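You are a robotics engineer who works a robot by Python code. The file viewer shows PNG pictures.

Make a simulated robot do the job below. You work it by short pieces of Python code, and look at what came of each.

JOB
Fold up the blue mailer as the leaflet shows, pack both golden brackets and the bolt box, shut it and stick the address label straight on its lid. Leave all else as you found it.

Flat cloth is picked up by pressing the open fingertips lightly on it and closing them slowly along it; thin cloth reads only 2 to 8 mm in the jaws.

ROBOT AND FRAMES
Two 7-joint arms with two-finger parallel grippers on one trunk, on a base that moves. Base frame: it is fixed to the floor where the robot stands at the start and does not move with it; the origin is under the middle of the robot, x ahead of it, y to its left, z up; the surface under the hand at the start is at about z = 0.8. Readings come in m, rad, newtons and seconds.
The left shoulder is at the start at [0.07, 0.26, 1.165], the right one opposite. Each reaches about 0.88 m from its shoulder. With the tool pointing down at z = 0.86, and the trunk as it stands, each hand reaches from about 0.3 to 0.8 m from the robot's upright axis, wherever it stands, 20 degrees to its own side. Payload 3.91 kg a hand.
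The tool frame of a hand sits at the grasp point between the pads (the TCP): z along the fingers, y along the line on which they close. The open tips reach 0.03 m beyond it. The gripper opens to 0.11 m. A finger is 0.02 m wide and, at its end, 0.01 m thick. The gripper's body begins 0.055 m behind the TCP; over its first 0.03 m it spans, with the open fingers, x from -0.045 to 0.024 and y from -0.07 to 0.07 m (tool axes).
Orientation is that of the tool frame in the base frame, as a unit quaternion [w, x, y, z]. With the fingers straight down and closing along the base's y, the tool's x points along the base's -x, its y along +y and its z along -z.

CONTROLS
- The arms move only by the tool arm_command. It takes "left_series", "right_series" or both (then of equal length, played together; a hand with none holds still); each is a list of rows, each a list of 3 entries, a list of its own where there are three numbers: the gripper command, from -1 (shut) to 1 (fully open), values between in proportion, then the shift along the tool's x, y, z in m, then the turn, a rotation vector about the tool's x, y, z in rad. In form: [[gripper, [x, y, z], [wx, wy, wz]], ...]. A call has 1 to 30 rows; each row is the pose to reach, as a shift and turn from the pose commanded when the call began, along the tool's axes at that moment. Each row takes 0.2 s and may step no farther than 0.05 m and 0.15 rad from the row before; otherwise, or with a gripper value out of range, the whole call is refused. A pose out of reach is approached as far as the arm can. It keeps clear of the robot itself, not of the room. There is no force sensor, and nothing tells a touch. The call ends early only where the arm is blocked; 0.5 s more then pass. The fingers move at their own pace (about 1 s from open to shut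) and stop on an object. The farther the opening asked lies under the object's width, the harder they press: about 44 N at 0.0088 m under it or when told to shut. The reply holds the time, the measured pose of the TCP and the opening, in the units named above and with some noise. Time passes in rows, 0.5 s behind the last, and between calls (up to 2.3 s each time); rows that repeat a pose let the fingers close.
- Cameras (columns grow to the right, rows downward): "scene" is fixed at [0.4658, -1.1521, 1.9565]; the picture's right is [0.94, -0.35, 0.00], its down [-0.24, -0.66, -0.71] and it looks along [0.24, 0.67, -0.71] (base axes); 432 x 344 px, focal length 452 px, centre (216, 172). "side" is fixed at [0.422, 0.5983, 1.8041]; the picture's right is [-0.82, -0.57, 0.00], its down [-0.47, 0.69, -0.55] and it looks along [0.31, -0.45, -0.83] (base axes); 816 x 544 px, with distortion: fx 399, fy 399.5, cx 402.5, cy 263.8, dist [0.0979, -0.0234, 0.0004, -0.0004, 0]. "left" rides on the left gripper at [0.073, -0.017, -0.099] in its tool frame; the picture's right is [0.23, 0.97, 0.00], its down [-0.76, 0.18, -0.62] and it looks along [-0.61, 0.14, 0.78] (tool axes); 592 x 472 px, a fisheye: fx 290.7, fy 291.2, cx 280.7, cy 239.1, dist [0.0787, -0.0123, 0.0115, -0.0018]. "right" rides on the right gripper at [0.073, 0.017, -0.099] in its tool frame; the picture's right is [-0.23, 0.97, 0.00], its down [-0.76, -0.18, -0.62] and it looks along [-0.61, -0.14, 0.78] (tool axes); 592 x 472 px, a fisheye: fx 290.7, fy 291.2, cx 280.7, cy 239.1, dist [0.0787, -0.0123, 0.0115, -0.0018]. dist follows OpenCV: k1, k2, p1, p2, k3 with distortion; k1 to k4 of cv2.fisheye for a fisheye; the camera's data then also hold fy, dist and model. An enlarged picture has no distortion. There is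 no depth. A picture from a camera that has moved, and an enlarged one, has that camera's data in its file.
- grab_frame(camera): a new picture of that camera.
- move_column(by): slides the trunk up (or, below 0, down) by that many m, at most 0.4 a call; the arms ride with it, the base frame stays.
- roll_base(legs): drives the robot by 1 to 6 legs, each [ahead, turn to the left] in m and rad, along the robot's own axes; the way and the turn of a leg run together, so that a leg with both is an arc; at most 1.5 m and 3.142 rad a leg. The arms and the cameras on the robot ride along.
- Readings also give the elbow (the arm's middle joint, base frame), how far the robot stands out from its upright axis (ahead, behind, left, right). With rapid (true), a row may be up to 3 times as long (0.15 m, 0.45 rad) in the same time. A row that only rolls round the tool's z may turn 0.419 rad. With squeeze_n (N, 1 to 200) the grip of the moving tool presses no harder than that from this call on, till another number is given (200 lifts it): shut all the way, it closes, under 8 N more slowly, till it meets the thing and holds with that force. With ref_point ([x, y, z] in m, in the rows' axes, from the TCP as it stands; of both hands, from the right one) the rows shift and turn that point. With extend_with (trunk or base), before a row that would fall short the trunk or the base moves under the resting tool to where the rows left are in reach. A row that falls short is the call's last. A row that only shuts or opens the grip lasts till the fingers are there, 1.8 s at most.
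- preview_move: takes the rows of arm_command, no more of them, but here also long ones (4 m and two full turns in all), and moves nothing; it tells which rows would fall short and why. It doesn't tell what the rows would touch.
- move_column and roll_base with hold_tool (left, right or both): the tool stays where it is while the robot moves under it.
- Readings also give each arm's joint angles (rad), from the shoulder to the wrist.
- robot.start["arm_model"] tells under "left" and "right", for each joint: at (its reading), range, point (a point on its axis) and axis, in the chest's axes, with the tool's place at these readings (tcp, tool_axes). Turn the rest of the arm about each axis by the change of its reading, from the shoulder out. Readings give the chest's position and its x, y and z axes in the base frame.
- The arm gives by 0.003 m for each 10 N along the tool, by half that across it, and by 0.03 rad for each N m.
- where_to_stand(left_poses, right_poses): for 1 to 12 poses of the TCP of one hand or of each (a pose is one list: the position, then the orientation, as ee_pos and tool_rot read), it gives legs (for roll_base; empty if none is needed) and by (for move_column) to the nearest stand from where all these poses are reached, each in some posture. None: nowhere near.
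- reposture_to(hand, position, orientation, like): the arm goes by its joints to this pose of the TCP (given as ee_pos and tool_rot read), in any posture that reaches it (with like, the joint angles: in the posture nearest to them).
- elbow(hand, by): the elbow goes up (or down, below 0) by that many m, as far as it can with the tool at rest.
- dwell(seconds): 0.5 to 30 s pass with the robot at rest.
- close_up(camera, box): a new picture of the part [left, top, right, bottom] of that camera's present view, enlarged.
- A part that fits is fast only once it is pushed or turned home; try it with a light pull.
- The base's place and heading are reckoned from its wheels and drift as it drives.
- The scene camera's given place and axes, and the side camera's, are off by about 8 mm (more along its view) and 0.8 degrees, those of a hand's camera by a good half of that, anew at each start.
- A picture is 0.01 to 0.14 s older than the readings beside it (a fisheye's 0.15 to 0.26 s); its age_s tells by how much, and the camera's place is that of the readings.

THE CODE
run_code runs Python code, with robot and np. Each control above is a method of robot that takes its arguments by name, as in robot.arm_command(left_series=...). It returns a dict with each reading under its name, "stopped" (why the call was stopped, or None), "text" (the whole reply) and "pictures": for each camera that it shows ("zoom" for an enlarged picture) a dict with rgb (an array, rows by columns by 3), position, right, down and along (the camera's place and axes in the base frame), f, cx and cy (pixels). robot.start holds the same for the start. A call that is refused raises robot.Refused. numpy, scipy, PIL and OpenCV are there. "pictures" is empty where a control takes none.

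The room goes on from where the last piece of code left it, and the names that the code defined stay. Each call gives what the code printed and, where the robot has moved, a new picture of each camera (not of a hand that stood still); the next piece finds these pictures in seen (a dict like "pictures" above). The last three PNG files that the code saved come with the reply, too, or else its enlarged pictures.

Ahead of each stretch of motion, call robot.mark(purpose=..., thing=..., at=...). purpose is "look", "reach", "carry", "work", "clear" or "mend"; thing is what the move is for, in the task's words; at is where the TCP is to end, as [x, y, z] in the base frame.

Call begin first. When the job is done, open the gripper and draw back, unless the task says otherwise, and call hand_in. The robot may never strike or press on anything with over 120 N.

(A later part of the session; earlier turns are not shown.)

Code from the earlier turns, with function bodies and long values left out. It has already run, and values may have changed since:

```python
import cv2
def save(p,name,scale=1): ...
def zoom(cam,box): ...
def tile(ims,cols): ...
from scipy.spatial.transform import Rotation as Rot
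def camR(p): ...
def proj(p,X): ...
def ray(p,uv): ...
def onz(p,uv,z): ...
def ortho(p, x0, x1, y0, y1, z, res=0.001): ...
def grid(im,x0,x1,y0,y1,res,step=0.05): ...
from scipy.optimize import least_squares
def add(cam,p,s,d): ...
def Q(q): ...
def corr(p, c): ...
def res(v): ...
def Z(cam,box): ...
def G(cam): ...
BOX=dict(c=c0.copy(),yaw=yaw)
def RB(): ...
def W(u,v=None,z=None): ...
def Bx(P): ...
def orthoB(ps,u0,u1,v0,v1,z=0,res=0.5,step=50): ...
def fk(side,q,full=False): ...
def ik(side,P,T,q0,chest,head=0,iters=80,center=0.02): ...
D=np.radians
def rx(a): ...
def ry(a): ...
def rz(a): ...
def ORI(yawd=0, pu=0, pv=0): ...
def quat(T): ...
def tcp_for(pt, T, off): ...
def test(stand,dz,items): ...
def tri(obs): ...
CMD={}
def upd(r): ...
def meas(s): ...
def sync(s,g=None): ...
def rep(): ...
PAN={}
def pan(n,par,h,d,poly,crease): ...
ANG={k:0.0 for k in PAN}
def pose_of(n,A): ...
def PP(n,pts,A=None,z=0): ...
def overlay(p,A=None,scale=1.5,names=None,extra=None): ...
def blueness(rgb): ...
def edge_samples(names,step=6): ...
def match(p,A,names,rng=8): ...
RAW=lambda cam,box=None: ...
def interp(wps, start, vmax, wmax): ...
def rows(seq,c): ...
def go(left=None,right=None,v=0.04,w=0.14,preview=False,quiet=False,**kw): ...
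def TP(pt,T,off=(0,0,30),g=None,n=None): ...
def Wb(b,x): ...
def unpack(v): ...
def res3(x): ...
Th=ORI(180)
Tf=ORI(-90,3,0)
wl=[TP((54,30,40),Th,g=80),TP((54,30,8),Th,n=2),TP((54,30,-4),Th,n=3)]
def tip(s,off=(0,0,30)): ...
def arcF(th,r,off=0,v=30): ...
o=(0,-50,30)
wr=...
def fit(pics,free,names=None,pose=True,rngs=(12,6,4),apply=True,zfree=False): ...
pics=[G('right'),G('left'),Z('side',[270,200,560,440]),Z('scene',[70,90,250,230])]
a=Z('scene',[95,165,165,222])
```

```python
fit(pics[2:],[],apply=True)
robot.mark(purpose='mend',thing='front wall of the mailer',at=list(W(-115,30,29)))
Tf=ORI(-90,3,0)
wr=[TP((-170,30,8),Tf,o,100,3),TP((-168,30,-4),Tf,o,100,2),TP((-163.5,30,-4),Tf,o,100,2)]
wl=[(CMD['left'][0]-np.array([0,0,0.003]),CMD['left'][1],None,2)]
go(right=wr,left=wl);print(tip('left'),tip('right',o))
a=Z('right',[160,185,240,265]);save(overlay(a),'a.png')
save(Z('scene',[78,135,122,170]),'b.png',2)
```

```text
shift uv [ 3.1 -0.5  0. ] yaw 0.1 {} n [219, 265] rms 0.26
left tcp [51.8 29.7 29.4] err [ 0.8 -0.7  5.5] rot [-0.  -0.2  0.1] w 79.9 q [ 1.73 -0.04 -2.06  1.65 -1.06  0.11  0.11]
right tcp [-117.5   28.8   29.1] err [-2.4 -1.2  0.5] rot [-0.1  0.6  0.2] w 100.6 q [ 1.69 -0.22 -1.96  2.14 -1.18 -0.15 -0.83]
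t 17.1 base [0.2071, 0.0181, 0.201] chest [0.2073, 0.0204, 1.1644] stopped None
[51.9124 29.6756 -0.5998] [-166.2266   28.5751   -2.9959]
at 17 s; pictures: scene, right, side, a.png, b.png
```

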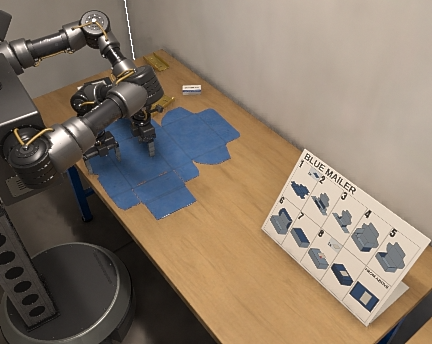

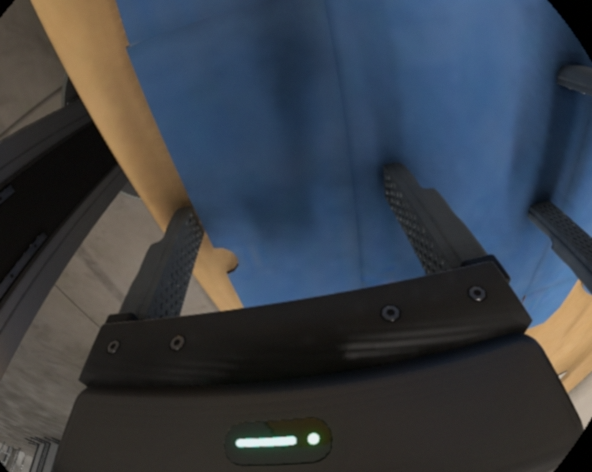

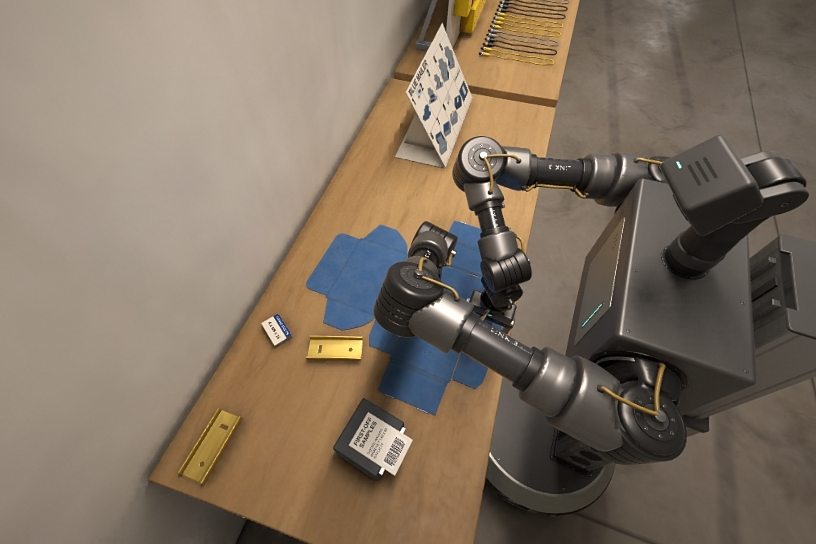

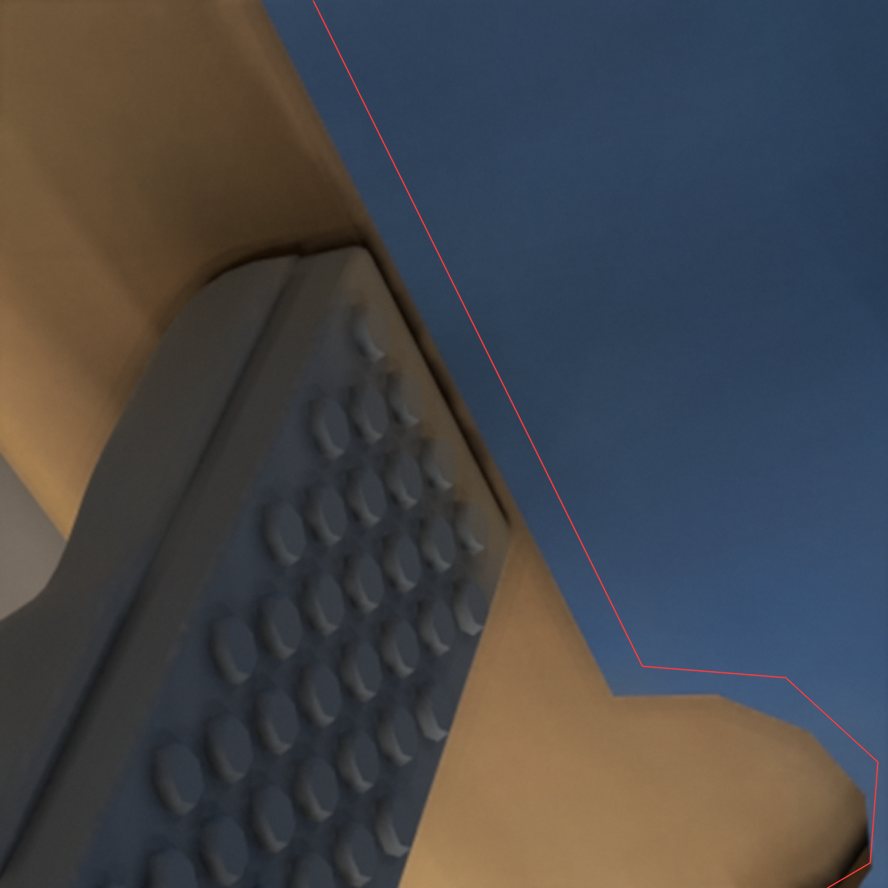

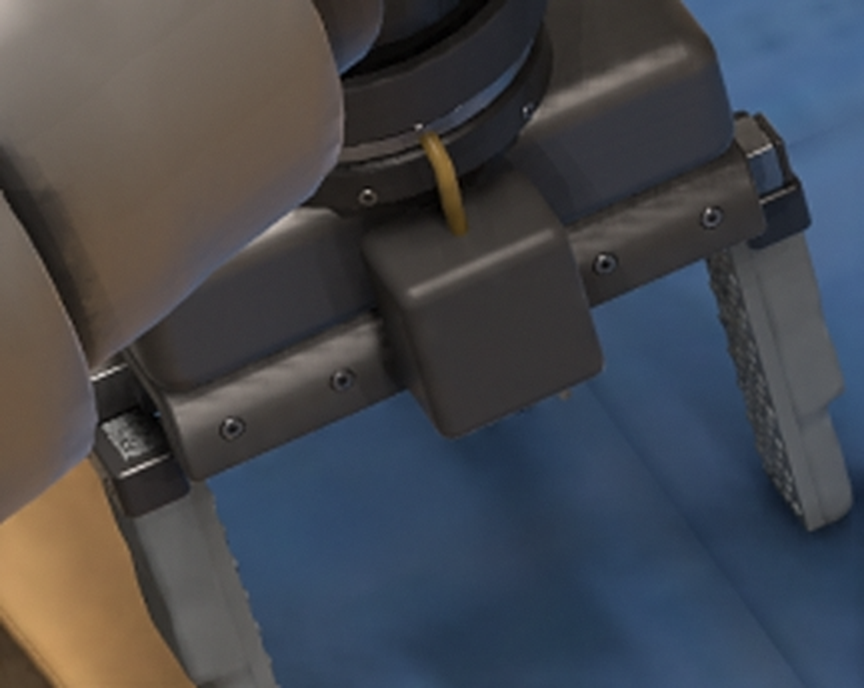

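```python
robot.mark(purpose='work',thing='front wall of the mailer',at=list(W(-115,30,36)))
wr=[TP((-164,30,3),Tf,o,100,3)]
go(right=wr);print(tip('left'),tip('right',o))
a=Z('right',[160,185,240,265]);save(overlay(a),'a.png')
a=Z('scene',[95,165,165,222]);save(overlay(a,scale=2),'b.png')
```

```text
left tcp [51.8 29.7 29.4] err [ 0.8 -0.7  5.5] rot [-0.  -0.2  0.1] w 79.9 q [ 1.72 -0.04 -2.07  1.65 -1.06  0.11  0.1 ]
right tcp [-117.9   28.3   35.6] err [-2.3 -1.7  0. ] rot [ 0.   0.1 -0.1] w 100.1 q [ 1.7  -0.22 -1.97  2.15 -1.18 -0.15 -0.81]
t 18.2 base [0.2071, 0.0181, 0.201] chest [0.2075, 0.0207, 1.169] stopped None
[51.9124 29.6756 -0.5998] [-166.3391   28.4081    3.0783]
at 18 s; pictures: scene, right, side, a.png, b.png
```

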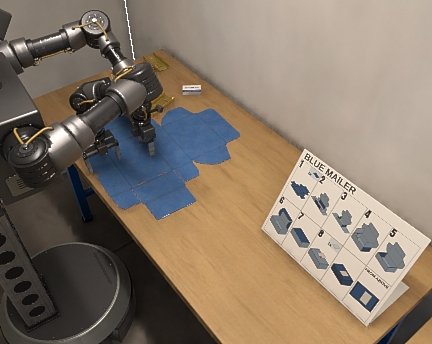

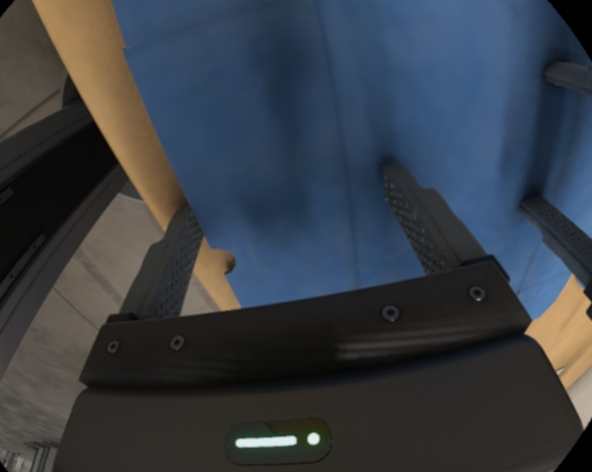

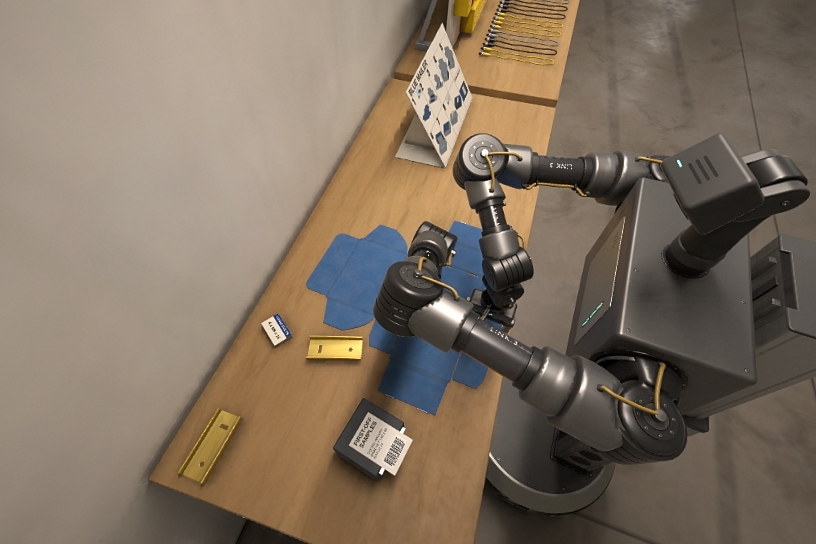

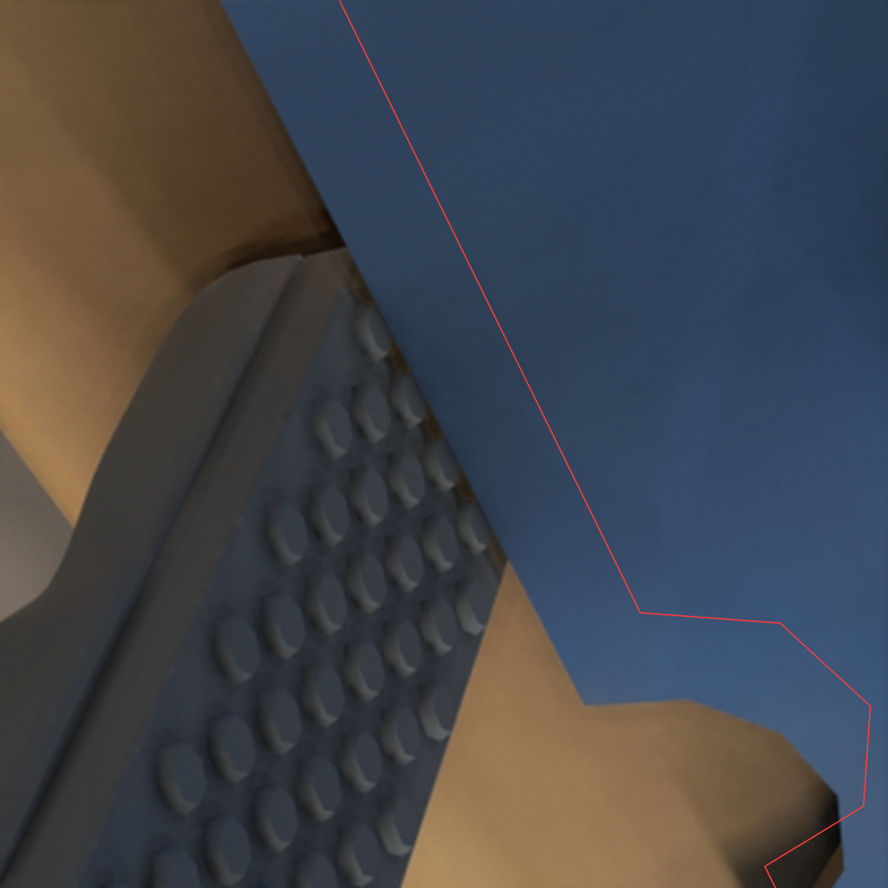

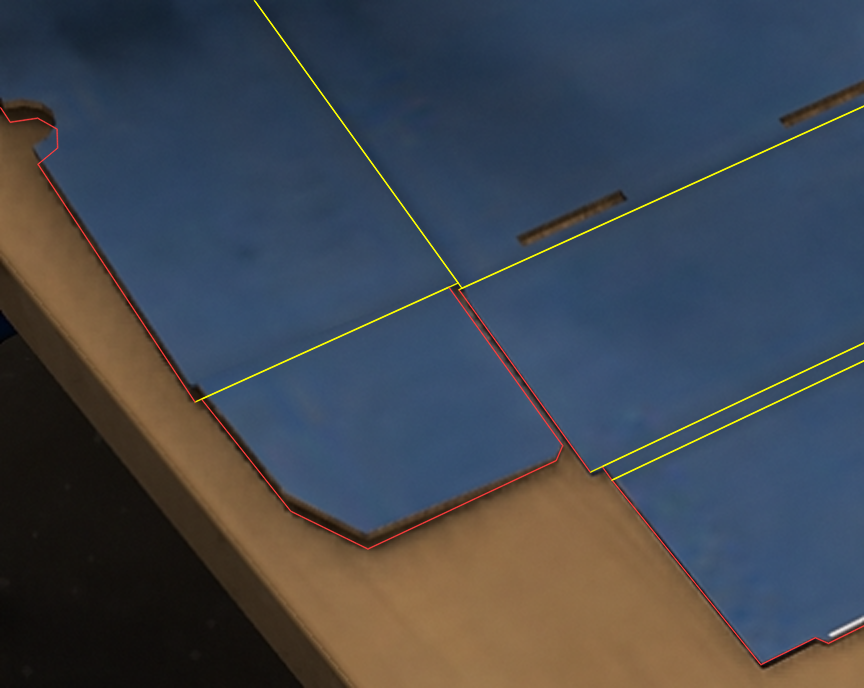

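```python
def arcF(th,i=2.2,m=2.7,v=30):
    a=D(th);r=82.5-i;return (-83.8-r*np.cos(a),v,-1.4+r*np.sin(a)-m)
wr=[TP(arcF(th),Tf,o,100,1) for th in (8,12,16,20,25)]
r=go(right=wr);print(tip('right',o));print(r['text'])
a=Z('right',[160,185,240,265]);save(a,'a.png')
fit([Z('scene',[70,90,250,230]),G('right')],['F'],apply=False) if False else None
ANG['F']=25
a=Z('scene',[95,165,165,222]);save(overlay(a,scale=2),'b.png')
```

```text
left tcp [52.1 29.6 29.6] err [ 1.1 -0.8  5.7] rot [-0.1 -0.3  0.1] w 79.9 q [ 1.72 -0.04 -2.07  1.65 -1.06  0.11  0.1 ]
right tcp [-111.2   28.9   62.4] err [-3.  -1.1 -0. ] rot [-0.   0.2 -0.1] w 100.6 q [ 1.76 -0.2  -1.91  2.17 -1.18 -0.08 -0.81]
t 19.5 base [0.2071, 0.0181, 0.201] chest [0.2073, 0.0207, 1.1688] stopped None
[-159.6388   28.9045   29.9534]
time_s: 19.5
left_ee_pos: [0.6721, 0.1298, 0.8328]
left_tool_rot: [0.001, 0.995, 0.102, 0.003]
left_gripper_width: 0.0799
left_joint angles: [1.721, -0.038, -2.068, 1.648, -1.058, 0.11, 0.103]
left_elbow: [0.598, 0.328, 1.2111]
right_ee_pos: [0.5124, 0.0958, 0.8656]
right_tool_rot: [0.016, 0.631, 0.775, 0.019]
right_gripper_width: 0.1006
right_joint angles: [1.763, -0.197, -1.911, 2.169, -1.185, -0.084, -0.813]
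right_elbow: [0.6613, -0.0446, 1.2283]
right joints allow a turn about the tool's z of: [3.84, -2.094]
trunk travel left (down, up): [-0.675, 0.265]
robot x, y, heading: [0.2071, 0.0181, 0.201]
stands out: [0.575, 0.284, 0.325, 0.327]
chest position: [0.2073, 0.0207, 1.1688]
chest axes: [[0.9785, 0.2062, 0.0013], [-0.2062, 0.9785, 0.0001], [-0.0013, -0.0003, 1.0]]
at 20 s; pictures: scene, right, side, a.png, b.png
```

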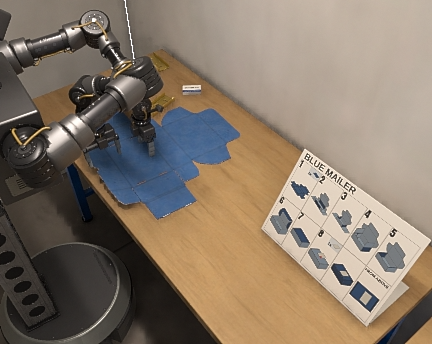

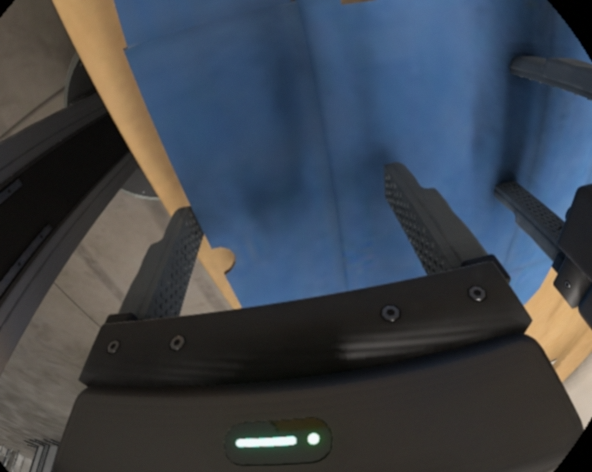

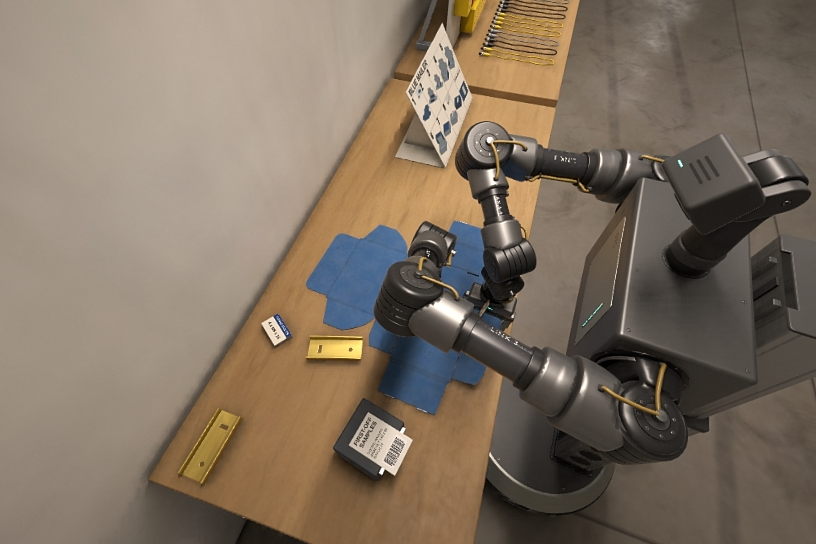

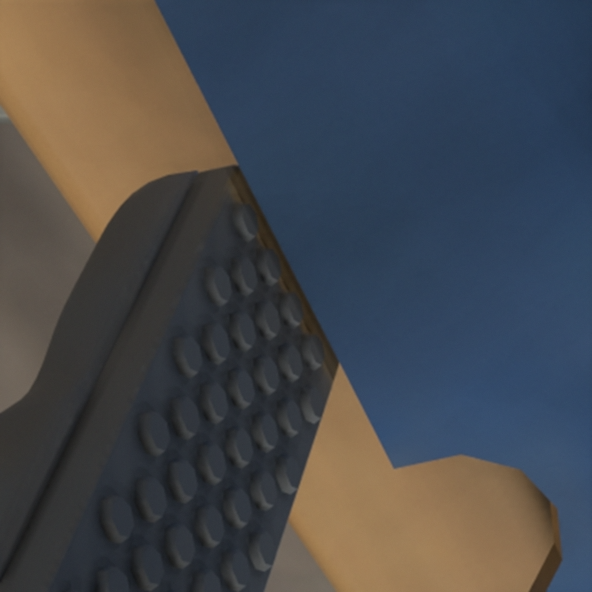

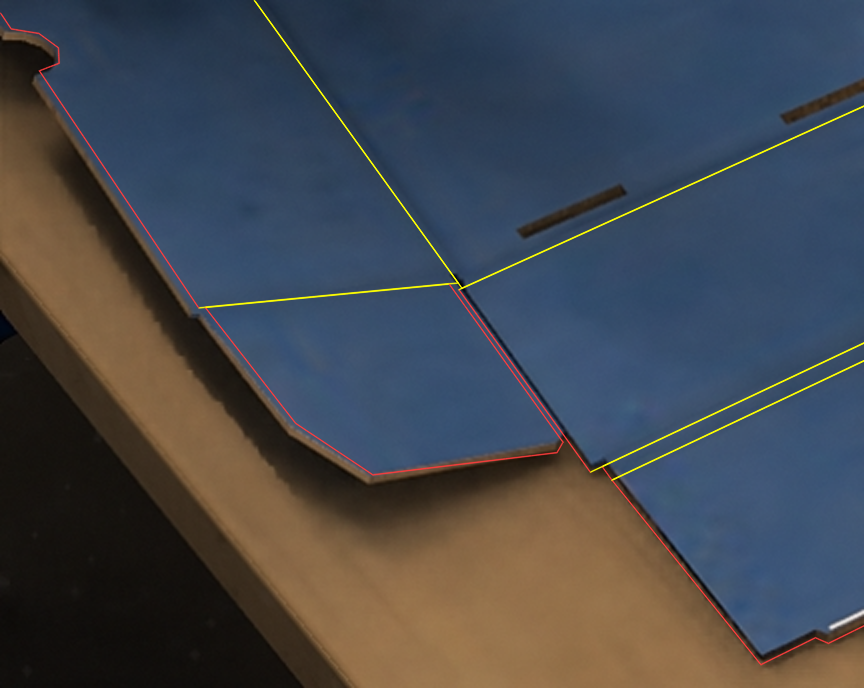

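```python
wr=[TP(arcF(th,i=2.0,m=m),ORI(-90,pu,0),o,100,1) for th,pu,m in ((31,7,2.7),(38,12,2.7),(46,17,2.7),(55,22,3))]
if go(right=wr,preview=True): go(right=wr);print(tip('right',o))
a=Z('right',[140,165,260,285]);save(a,'a.png')
ANG['F']=52
a=Z('scene',[95,165,165,222]);save(overlay(a,scale=2),'b.png')
```

```text
4 rows: every row is in reach
left tcp [51.3 30.3 30.8] err [ 0.3 -0.1  6.9] rot [-0.  -0.5  0.2] w 79.9 q [ 1.73 -0.04 -2.06  1.66 -1.06  0.11  0.11]
right tcp [-97.4  28.5 107.7] err [-2.5 -1.5 -0.4] rot [0.3 0.7 0. ] w 100.4 q [ 2.   -0.37 -1.9   2.32 -1.26 -0.2  -0.49]
t 20.8 base [0.2072, 0.0181, 0.201] chest [0.2086, 0.0211, 1.1629] stopped None
[-133.1021   28.711    61.6091]
at 21 s; pictures: scene, right, side, a.png, b.png
```

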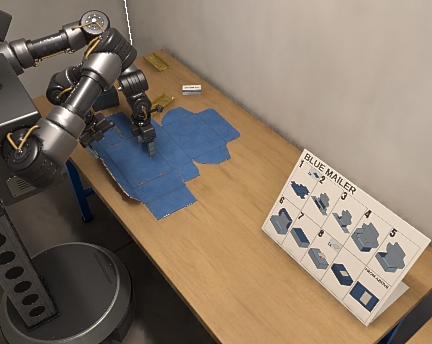

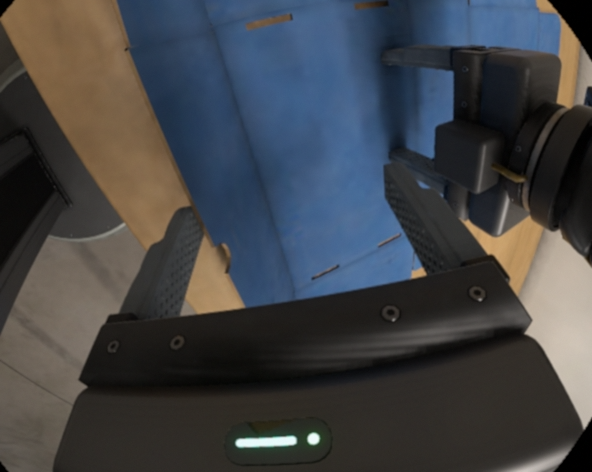

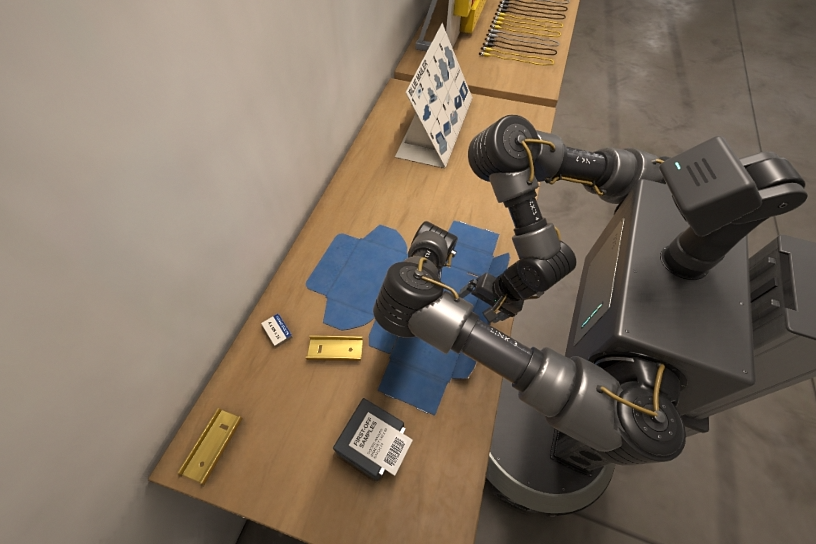

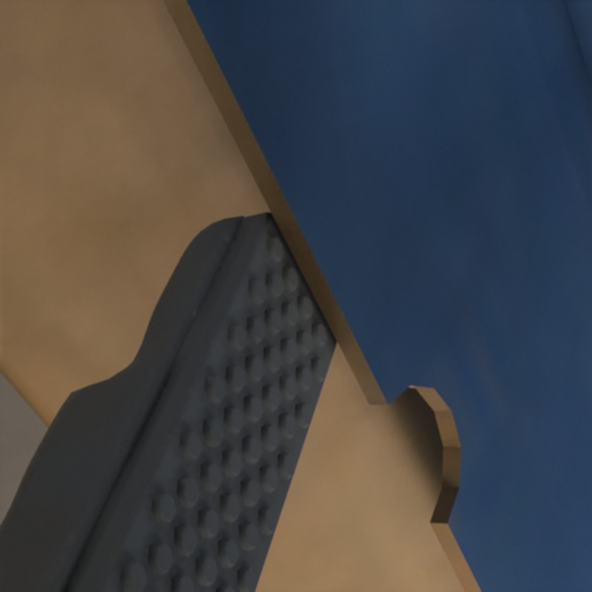

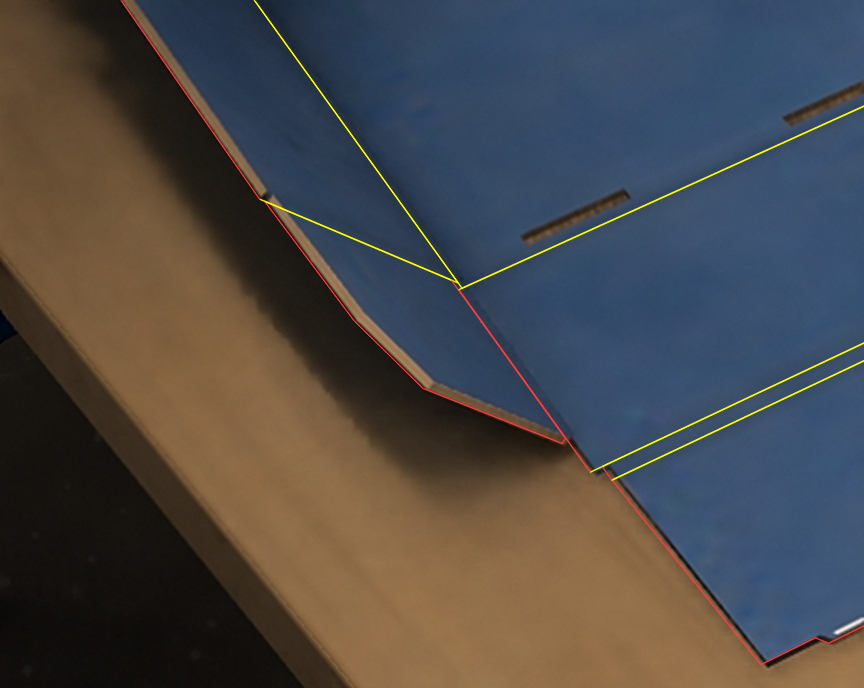

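```python
def polF(th,r,v=30):
    a=D(th);return (-83-r*np.cos(a),v,-1.4+r*np.sin(a))
wr=[TP(polF(51,88),ORI(-90,20,0),o,100,1),TP(polF(35,89),ORI(-90,15,0),o,90,1),TP(polF(16,86),ORI(-90,12,0),o,80,2)]
wr=[TP(polF(51,88),ORI(-90,20,0),o,100,1),TP(polF(35,89),ORI(-90,15,0),o,100,1),TP(polF(16,86),ORI(-90,12,0),o,100,2)]
go(right=wr)
def sweep(p,name,pt,angs,scale=2,z=0):
    im=overlay(p,scale=scale)
    for a_ in angs:
        A=dict(ANG);A[name]=a_;uv=proj(p,W(PP(name,pt,A,z)))*scale
        cv2.circle(im,tuple(int(x) for x in uv),2,(0,255,0),-1);cv2.putText(im,str(a_),(int(uv[0])+4,int(uv[1])+4),0,0.4,(0,255,0),1)
    return im
a=Z('scene',[95,165,165,222]);save(sweep(a,'F',(-164.5,-123.5),range(0,100,10)),'b.png')
```

```text
left tcp [51.3 30.3 30.8] err [ 0.3 -0.1  6.9] rot [-0.  -0.5  0.2] w 79.9 q [ 1.73 -0.04 -2.06  1.66 -1.06  0.11  0.11]
right tcp [-124.9   30.4   61.8] err [-1.9  0.4 -0.2] rot [ 0.  -0.2  0.2] w 99.9 q [ 1.87 -0.36 -1.97  2.27 -1.18 -0.21 -0.57]
t 22.2 base [0.2071, 0.0181, 0.201] chest [0.2088, 0.0213, 1.1631] stopped None
at 22 s; pictures: scene, right, side, b.png
```

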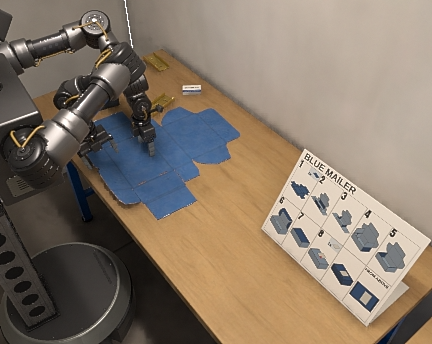

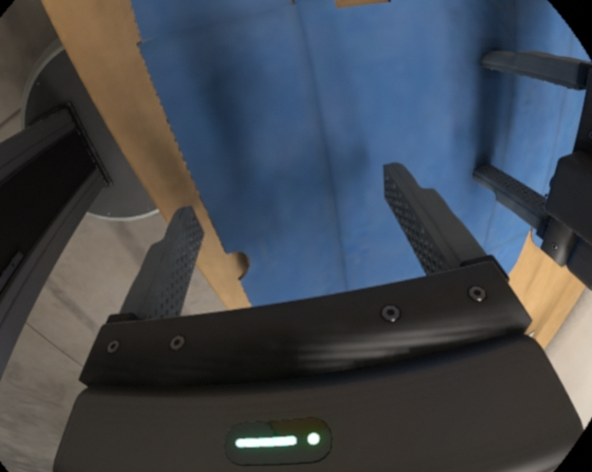

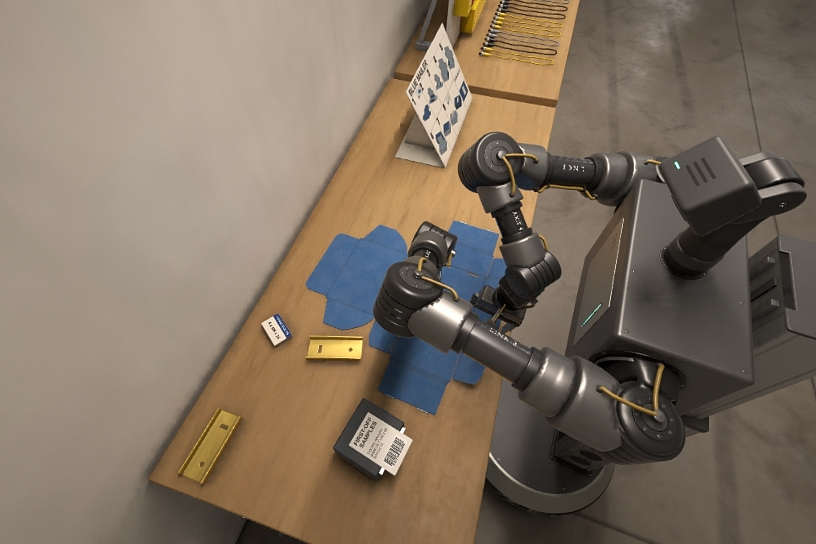

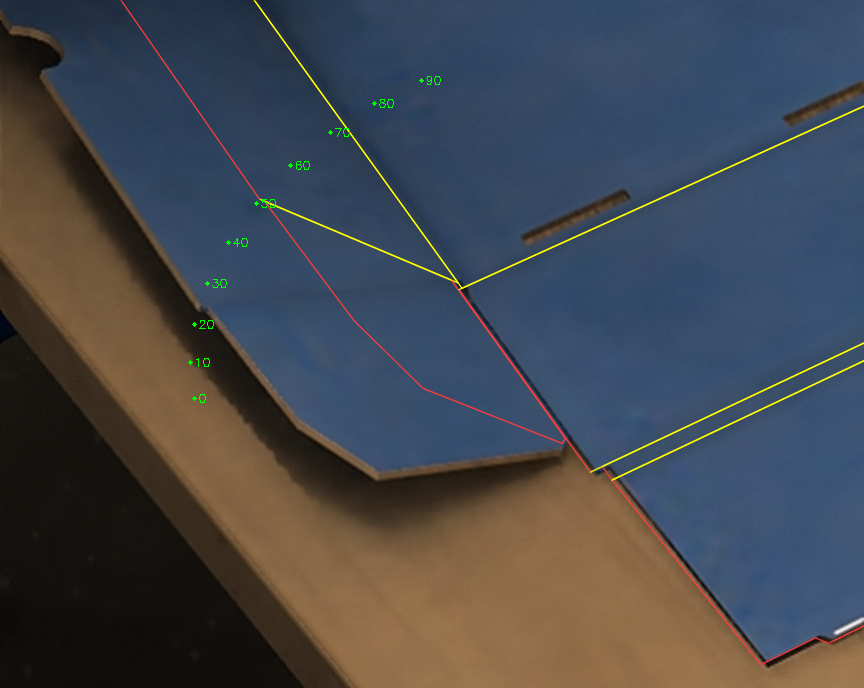

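```python
def resync(s,k=1.0):
    P,T=meas(s);CMD[s][0]=CMD[s][0]+k*(P-CMD[s][0])
resync('right',0.8)
def faceF(th,s,v,gap=0):
    a=D(th);h=1.4+gap;return (-82.5-s*np.cos(a)-h*np.sin(a),v,-1.4+s*np.sin(a)-h*np.cos(a))
def pushF(th,g,pu=12,v=-40,n=1,gap=0):
    T=ORI(-90,pu,0)
    if th<90-pu: return TP(faceF(th,82.5,v,gap),T,(0,-g/2,10),g,n)
    return TP(faceF(th,62.5,v,gap),T,(0,-g/2,30),g,n)
robot.mark(purpose='work',thing='front wall of the mailer',at=list(W(-43,-40,85)))
wr=[TP((-164,-30,13),ORI(-90,12,0),(0,-45,30),90,2),pushF(24,84)]
for th,g in((32,76),(42,68),(53,60),(65,52),(77,44),(88,38),(99,34),(109,34),(116,34),(119,34),(119,34),(105,34),(90,34),(80,34)): wr.append(pushF(th,g))
if go(right=wr,preview=True): go(right=wr)
ANG['F']=90
a=Z('scene',[95,150,175,214]);save(sweep(a,'F',(-164.5,-123.5),range(70,125,5)),'b.png')
```

```text
17 rows: every row is in reach
left tcp [51.1 30.2 29.1] err [ 0.1 -0.2  5.2] rot [-0.  -0.5  0.2] w 79.9 q [ 1.72 -0.04 -2.07  1.65 -1.06  0.11  0.11]
right tcp [-83.9 -40.4  92.5] err [ 0.4 -0.4 -0.3] rot [ 0.1 -0.2  0.3] w 33.8 q [ 1.92 -0.1  -1.99  2.4  -1.17 -0.22 -0.72]
t 26.2 base [0.2072, 0.0181, 0.201] chest [0.2083, 0.021, 1.1667] stopped None
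at 26 s; pictures: scene, right, side, b.png
```

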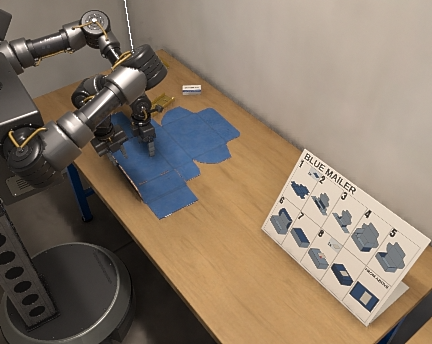

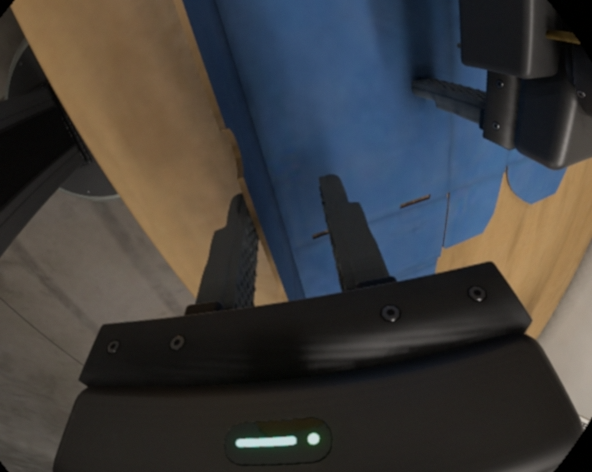

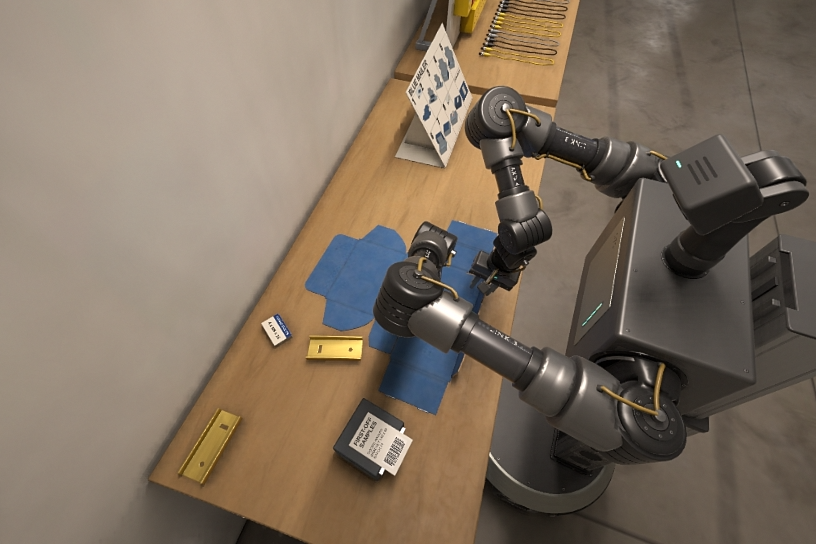

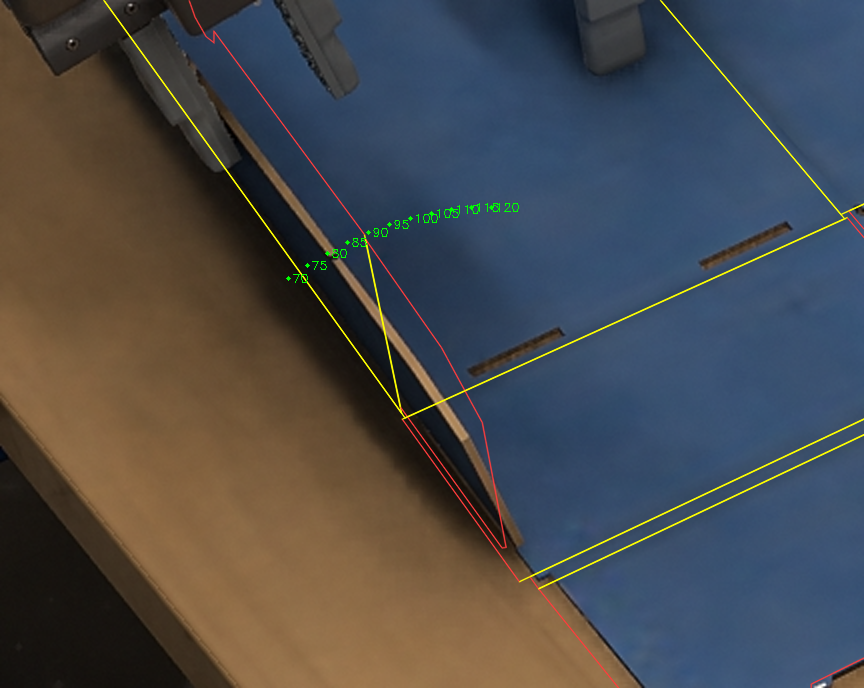

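```python
FLAT=[n for n in PAN if n not in('F','EFL','EFR')]
def fixedpics(): return [Z('side',[270,190,560,440]),Z('scene',[70,80,250,230])]
pics=fixedpics();fit(pics,[],names=FLAT)
ANG['F']=78
a=Z('scene',[95,150,175,214]);save(sweep(a,'F',(-164.5,-123.5),range(70,95,5)),'b.png')
a=Z('right',[170,110,350,310]);save(overlay(a),'a.png');print(tip('right',(0,-17,30)))
```

```text
shift uv [ 2.9 -0.7  0. ] yaw 0.84 {} n [217, 213] rms 0.47
[-97.6874 -38.3061  59.5903]
at 26 s; pictures: b.png, a.png
```

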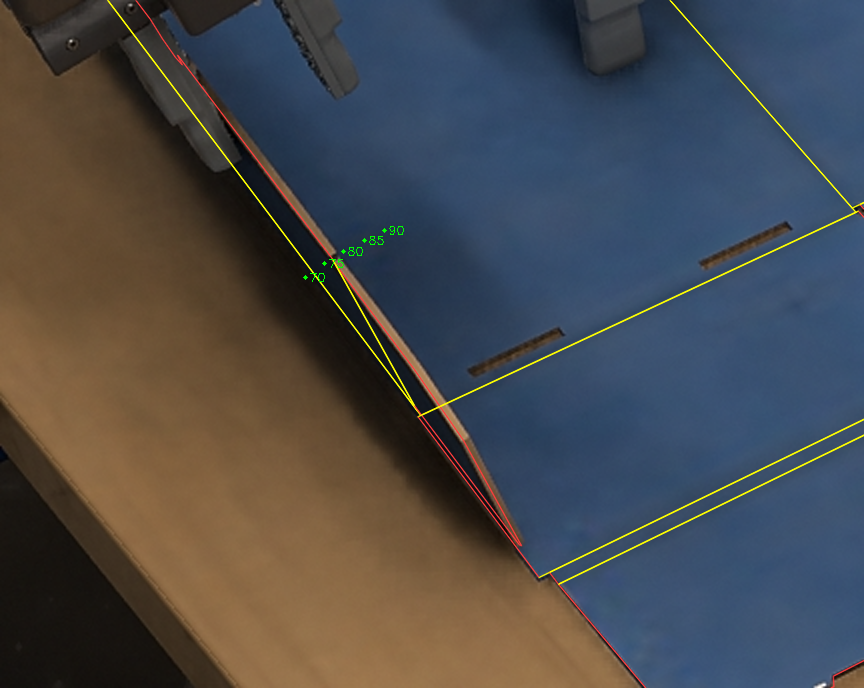

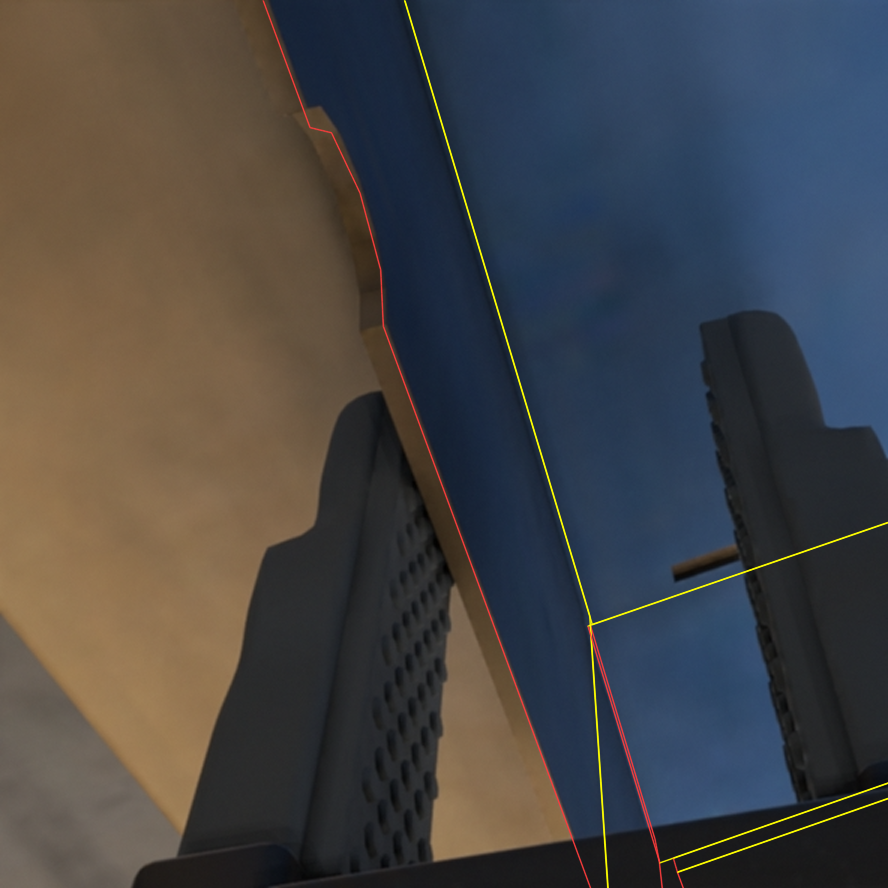

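```python
go(right=[pushF(68,40,gap=1),pushF(56,46,gap=1)])
ANG['F']=70
a=Z('scene',[95,150,175,214]);save(sweep(a,'F',(-164.5,-123.5),range(50,95,5)),'b.png')
a=Z('right',[170,110,350,310]);save(sweep(a,'F',(-164.5,-10.5),range(50,95,5),1.5),'a.png')
```

```text
left tcp [48.7 30.2 29.1] err [ 0.1 -0.2  5.2] rot [-0.1 -0.5  0.2] w 79.9 q [ 1.72 -0.04 -2.07  1.65 -1.06  0.11  0.11]
right tcp [-110.1  -41.6   80.7] err [ 0.1 -1.6  0.5] rot [-0.  -0.2 -0.2] w 46.1 q [ 1.89 -0.16 -2.01  2.46 -1.19 -0.27 -0.61]
t 27.1 base [0.2071, 0.0181, 0.201] chest [0.2083, 0.0209, 1.1667] stopped None
at 27 s; pictures: scene, right, side, b.png, a.png
```

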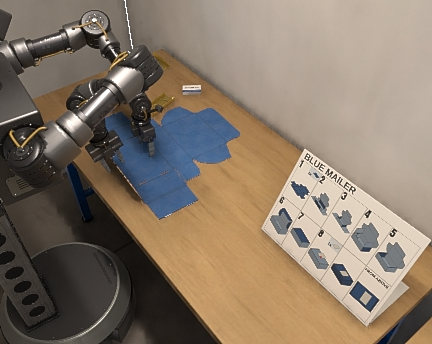

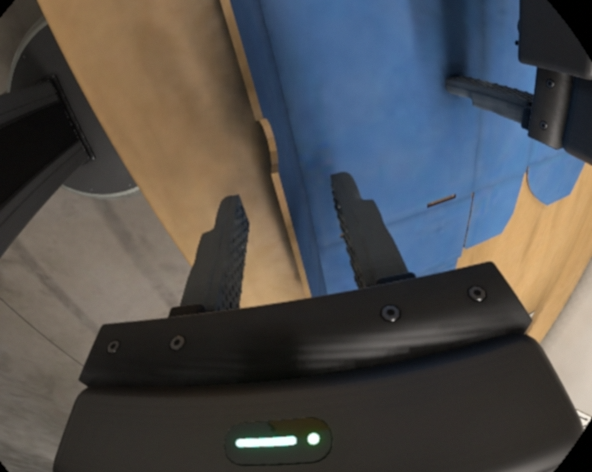

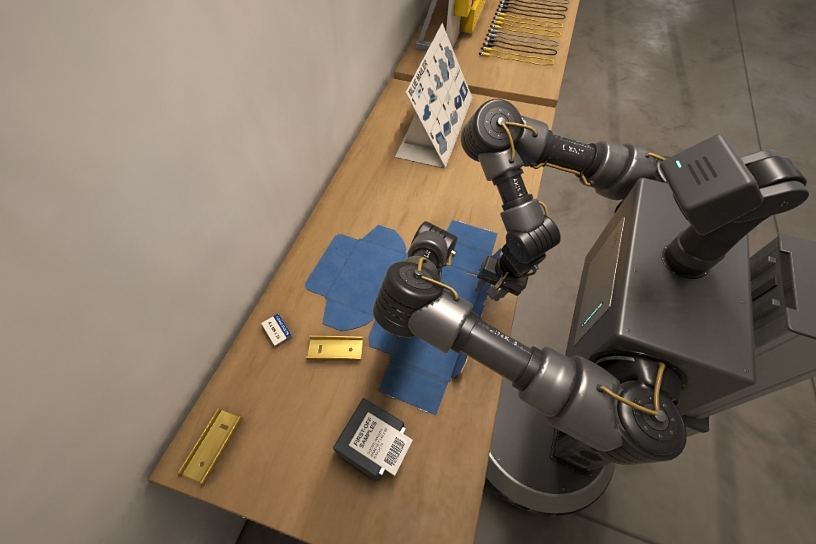

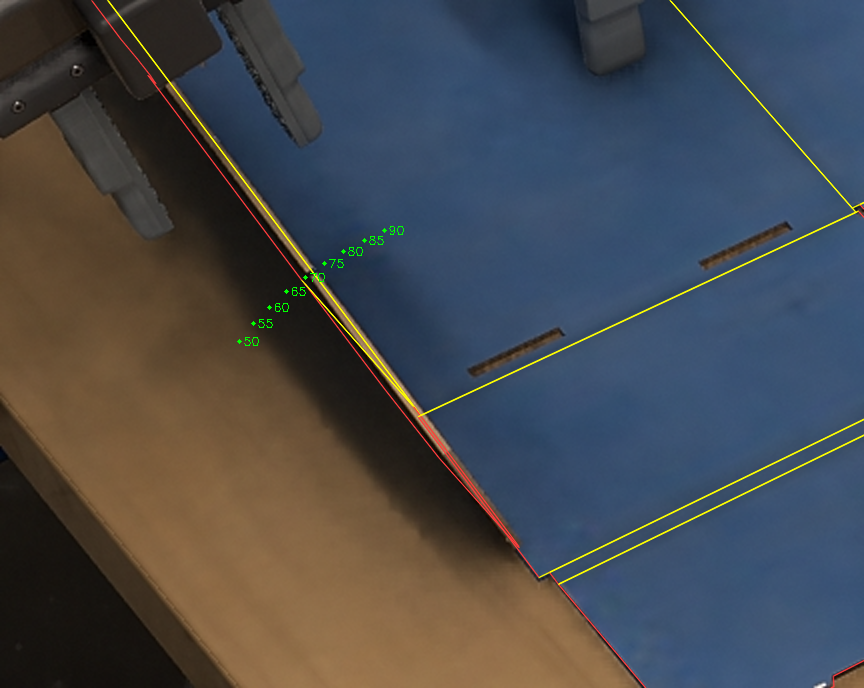

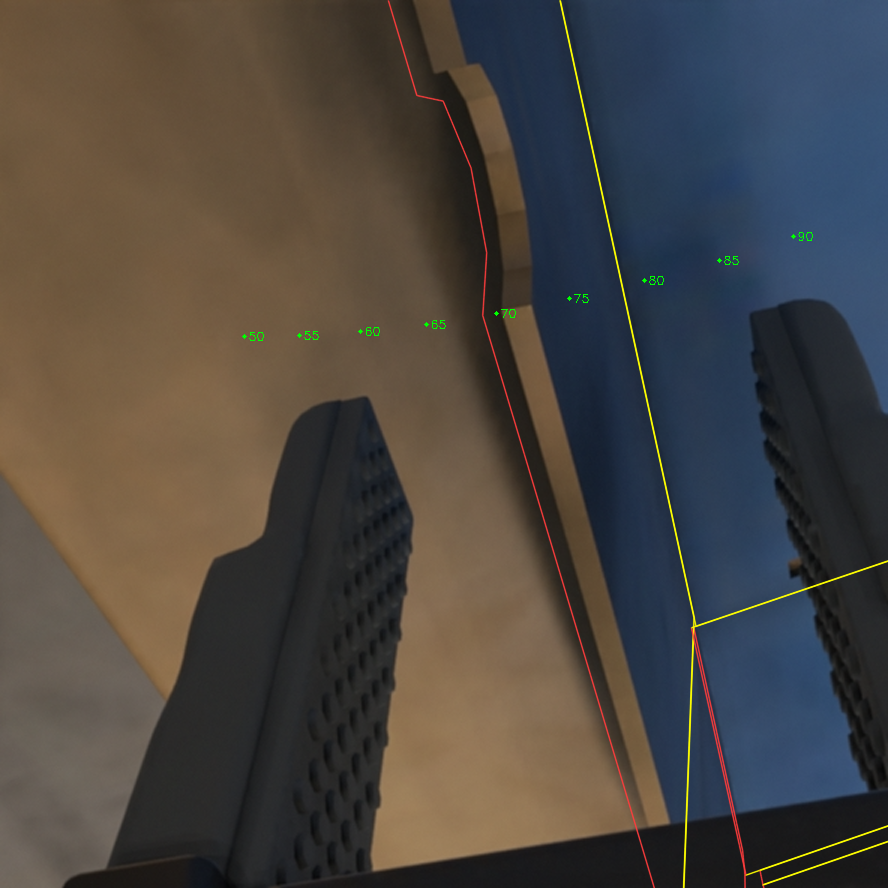

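```python
robot.mark(purpose='work',thing='front wall of the mailer',at=list(W(-35,-40,75)))
wr=[pushF(71,42)]+[pushF(th,36,pu) for th,pu in((84,12),(98,14),(111,17),(122,20),(131,22),(136,23),(136,23),(122,20),(105,16),(90,13),(78,12))]
if go(right=wr,preview=True): go(right=wr)
fit(fixedpics(),[],names=FLAT)
ANG['F']=88
a=Z('scene',[95,150,175,214]);save(sweep(a,'F',(-164.5,-123.5),range(70,105,5)),'b.png')
a=Z('right',[170,110,350,310]);save(sweep(a,'F',(-164.5,-10.5),range(70,105,5),1.5),'a.png')
```

```text
12 rows: every row is in reach
left tcp [48.6 30.2 29.1] err [-0.  -0.2  5.2] rot [-0.1 -0.5  0.2] w 79.9 q [ 1.73 -0.04 -2.06  1.66 -1.06  0.11  0.11]
right tcp [-85.7 -40.3  93.5] err [-0.2 -0.3  1. ] rot [-0.1 -0.2  0.2] w 35.9 q [ 1.92 -0.08 -1.98  2.4  -1.18 -0.21 -0.74]
t 30.0 base [0.2072, 0.0181, 0.201] chest [0.2092, 0.0205, 1.1652] stopped None
shift uv [ 0.2 -0.2  0. ] yaw -0.0 {} n [221, 217] rms 0.46
at 30 s; pictures: scene, right, side, b.png, a.png
```

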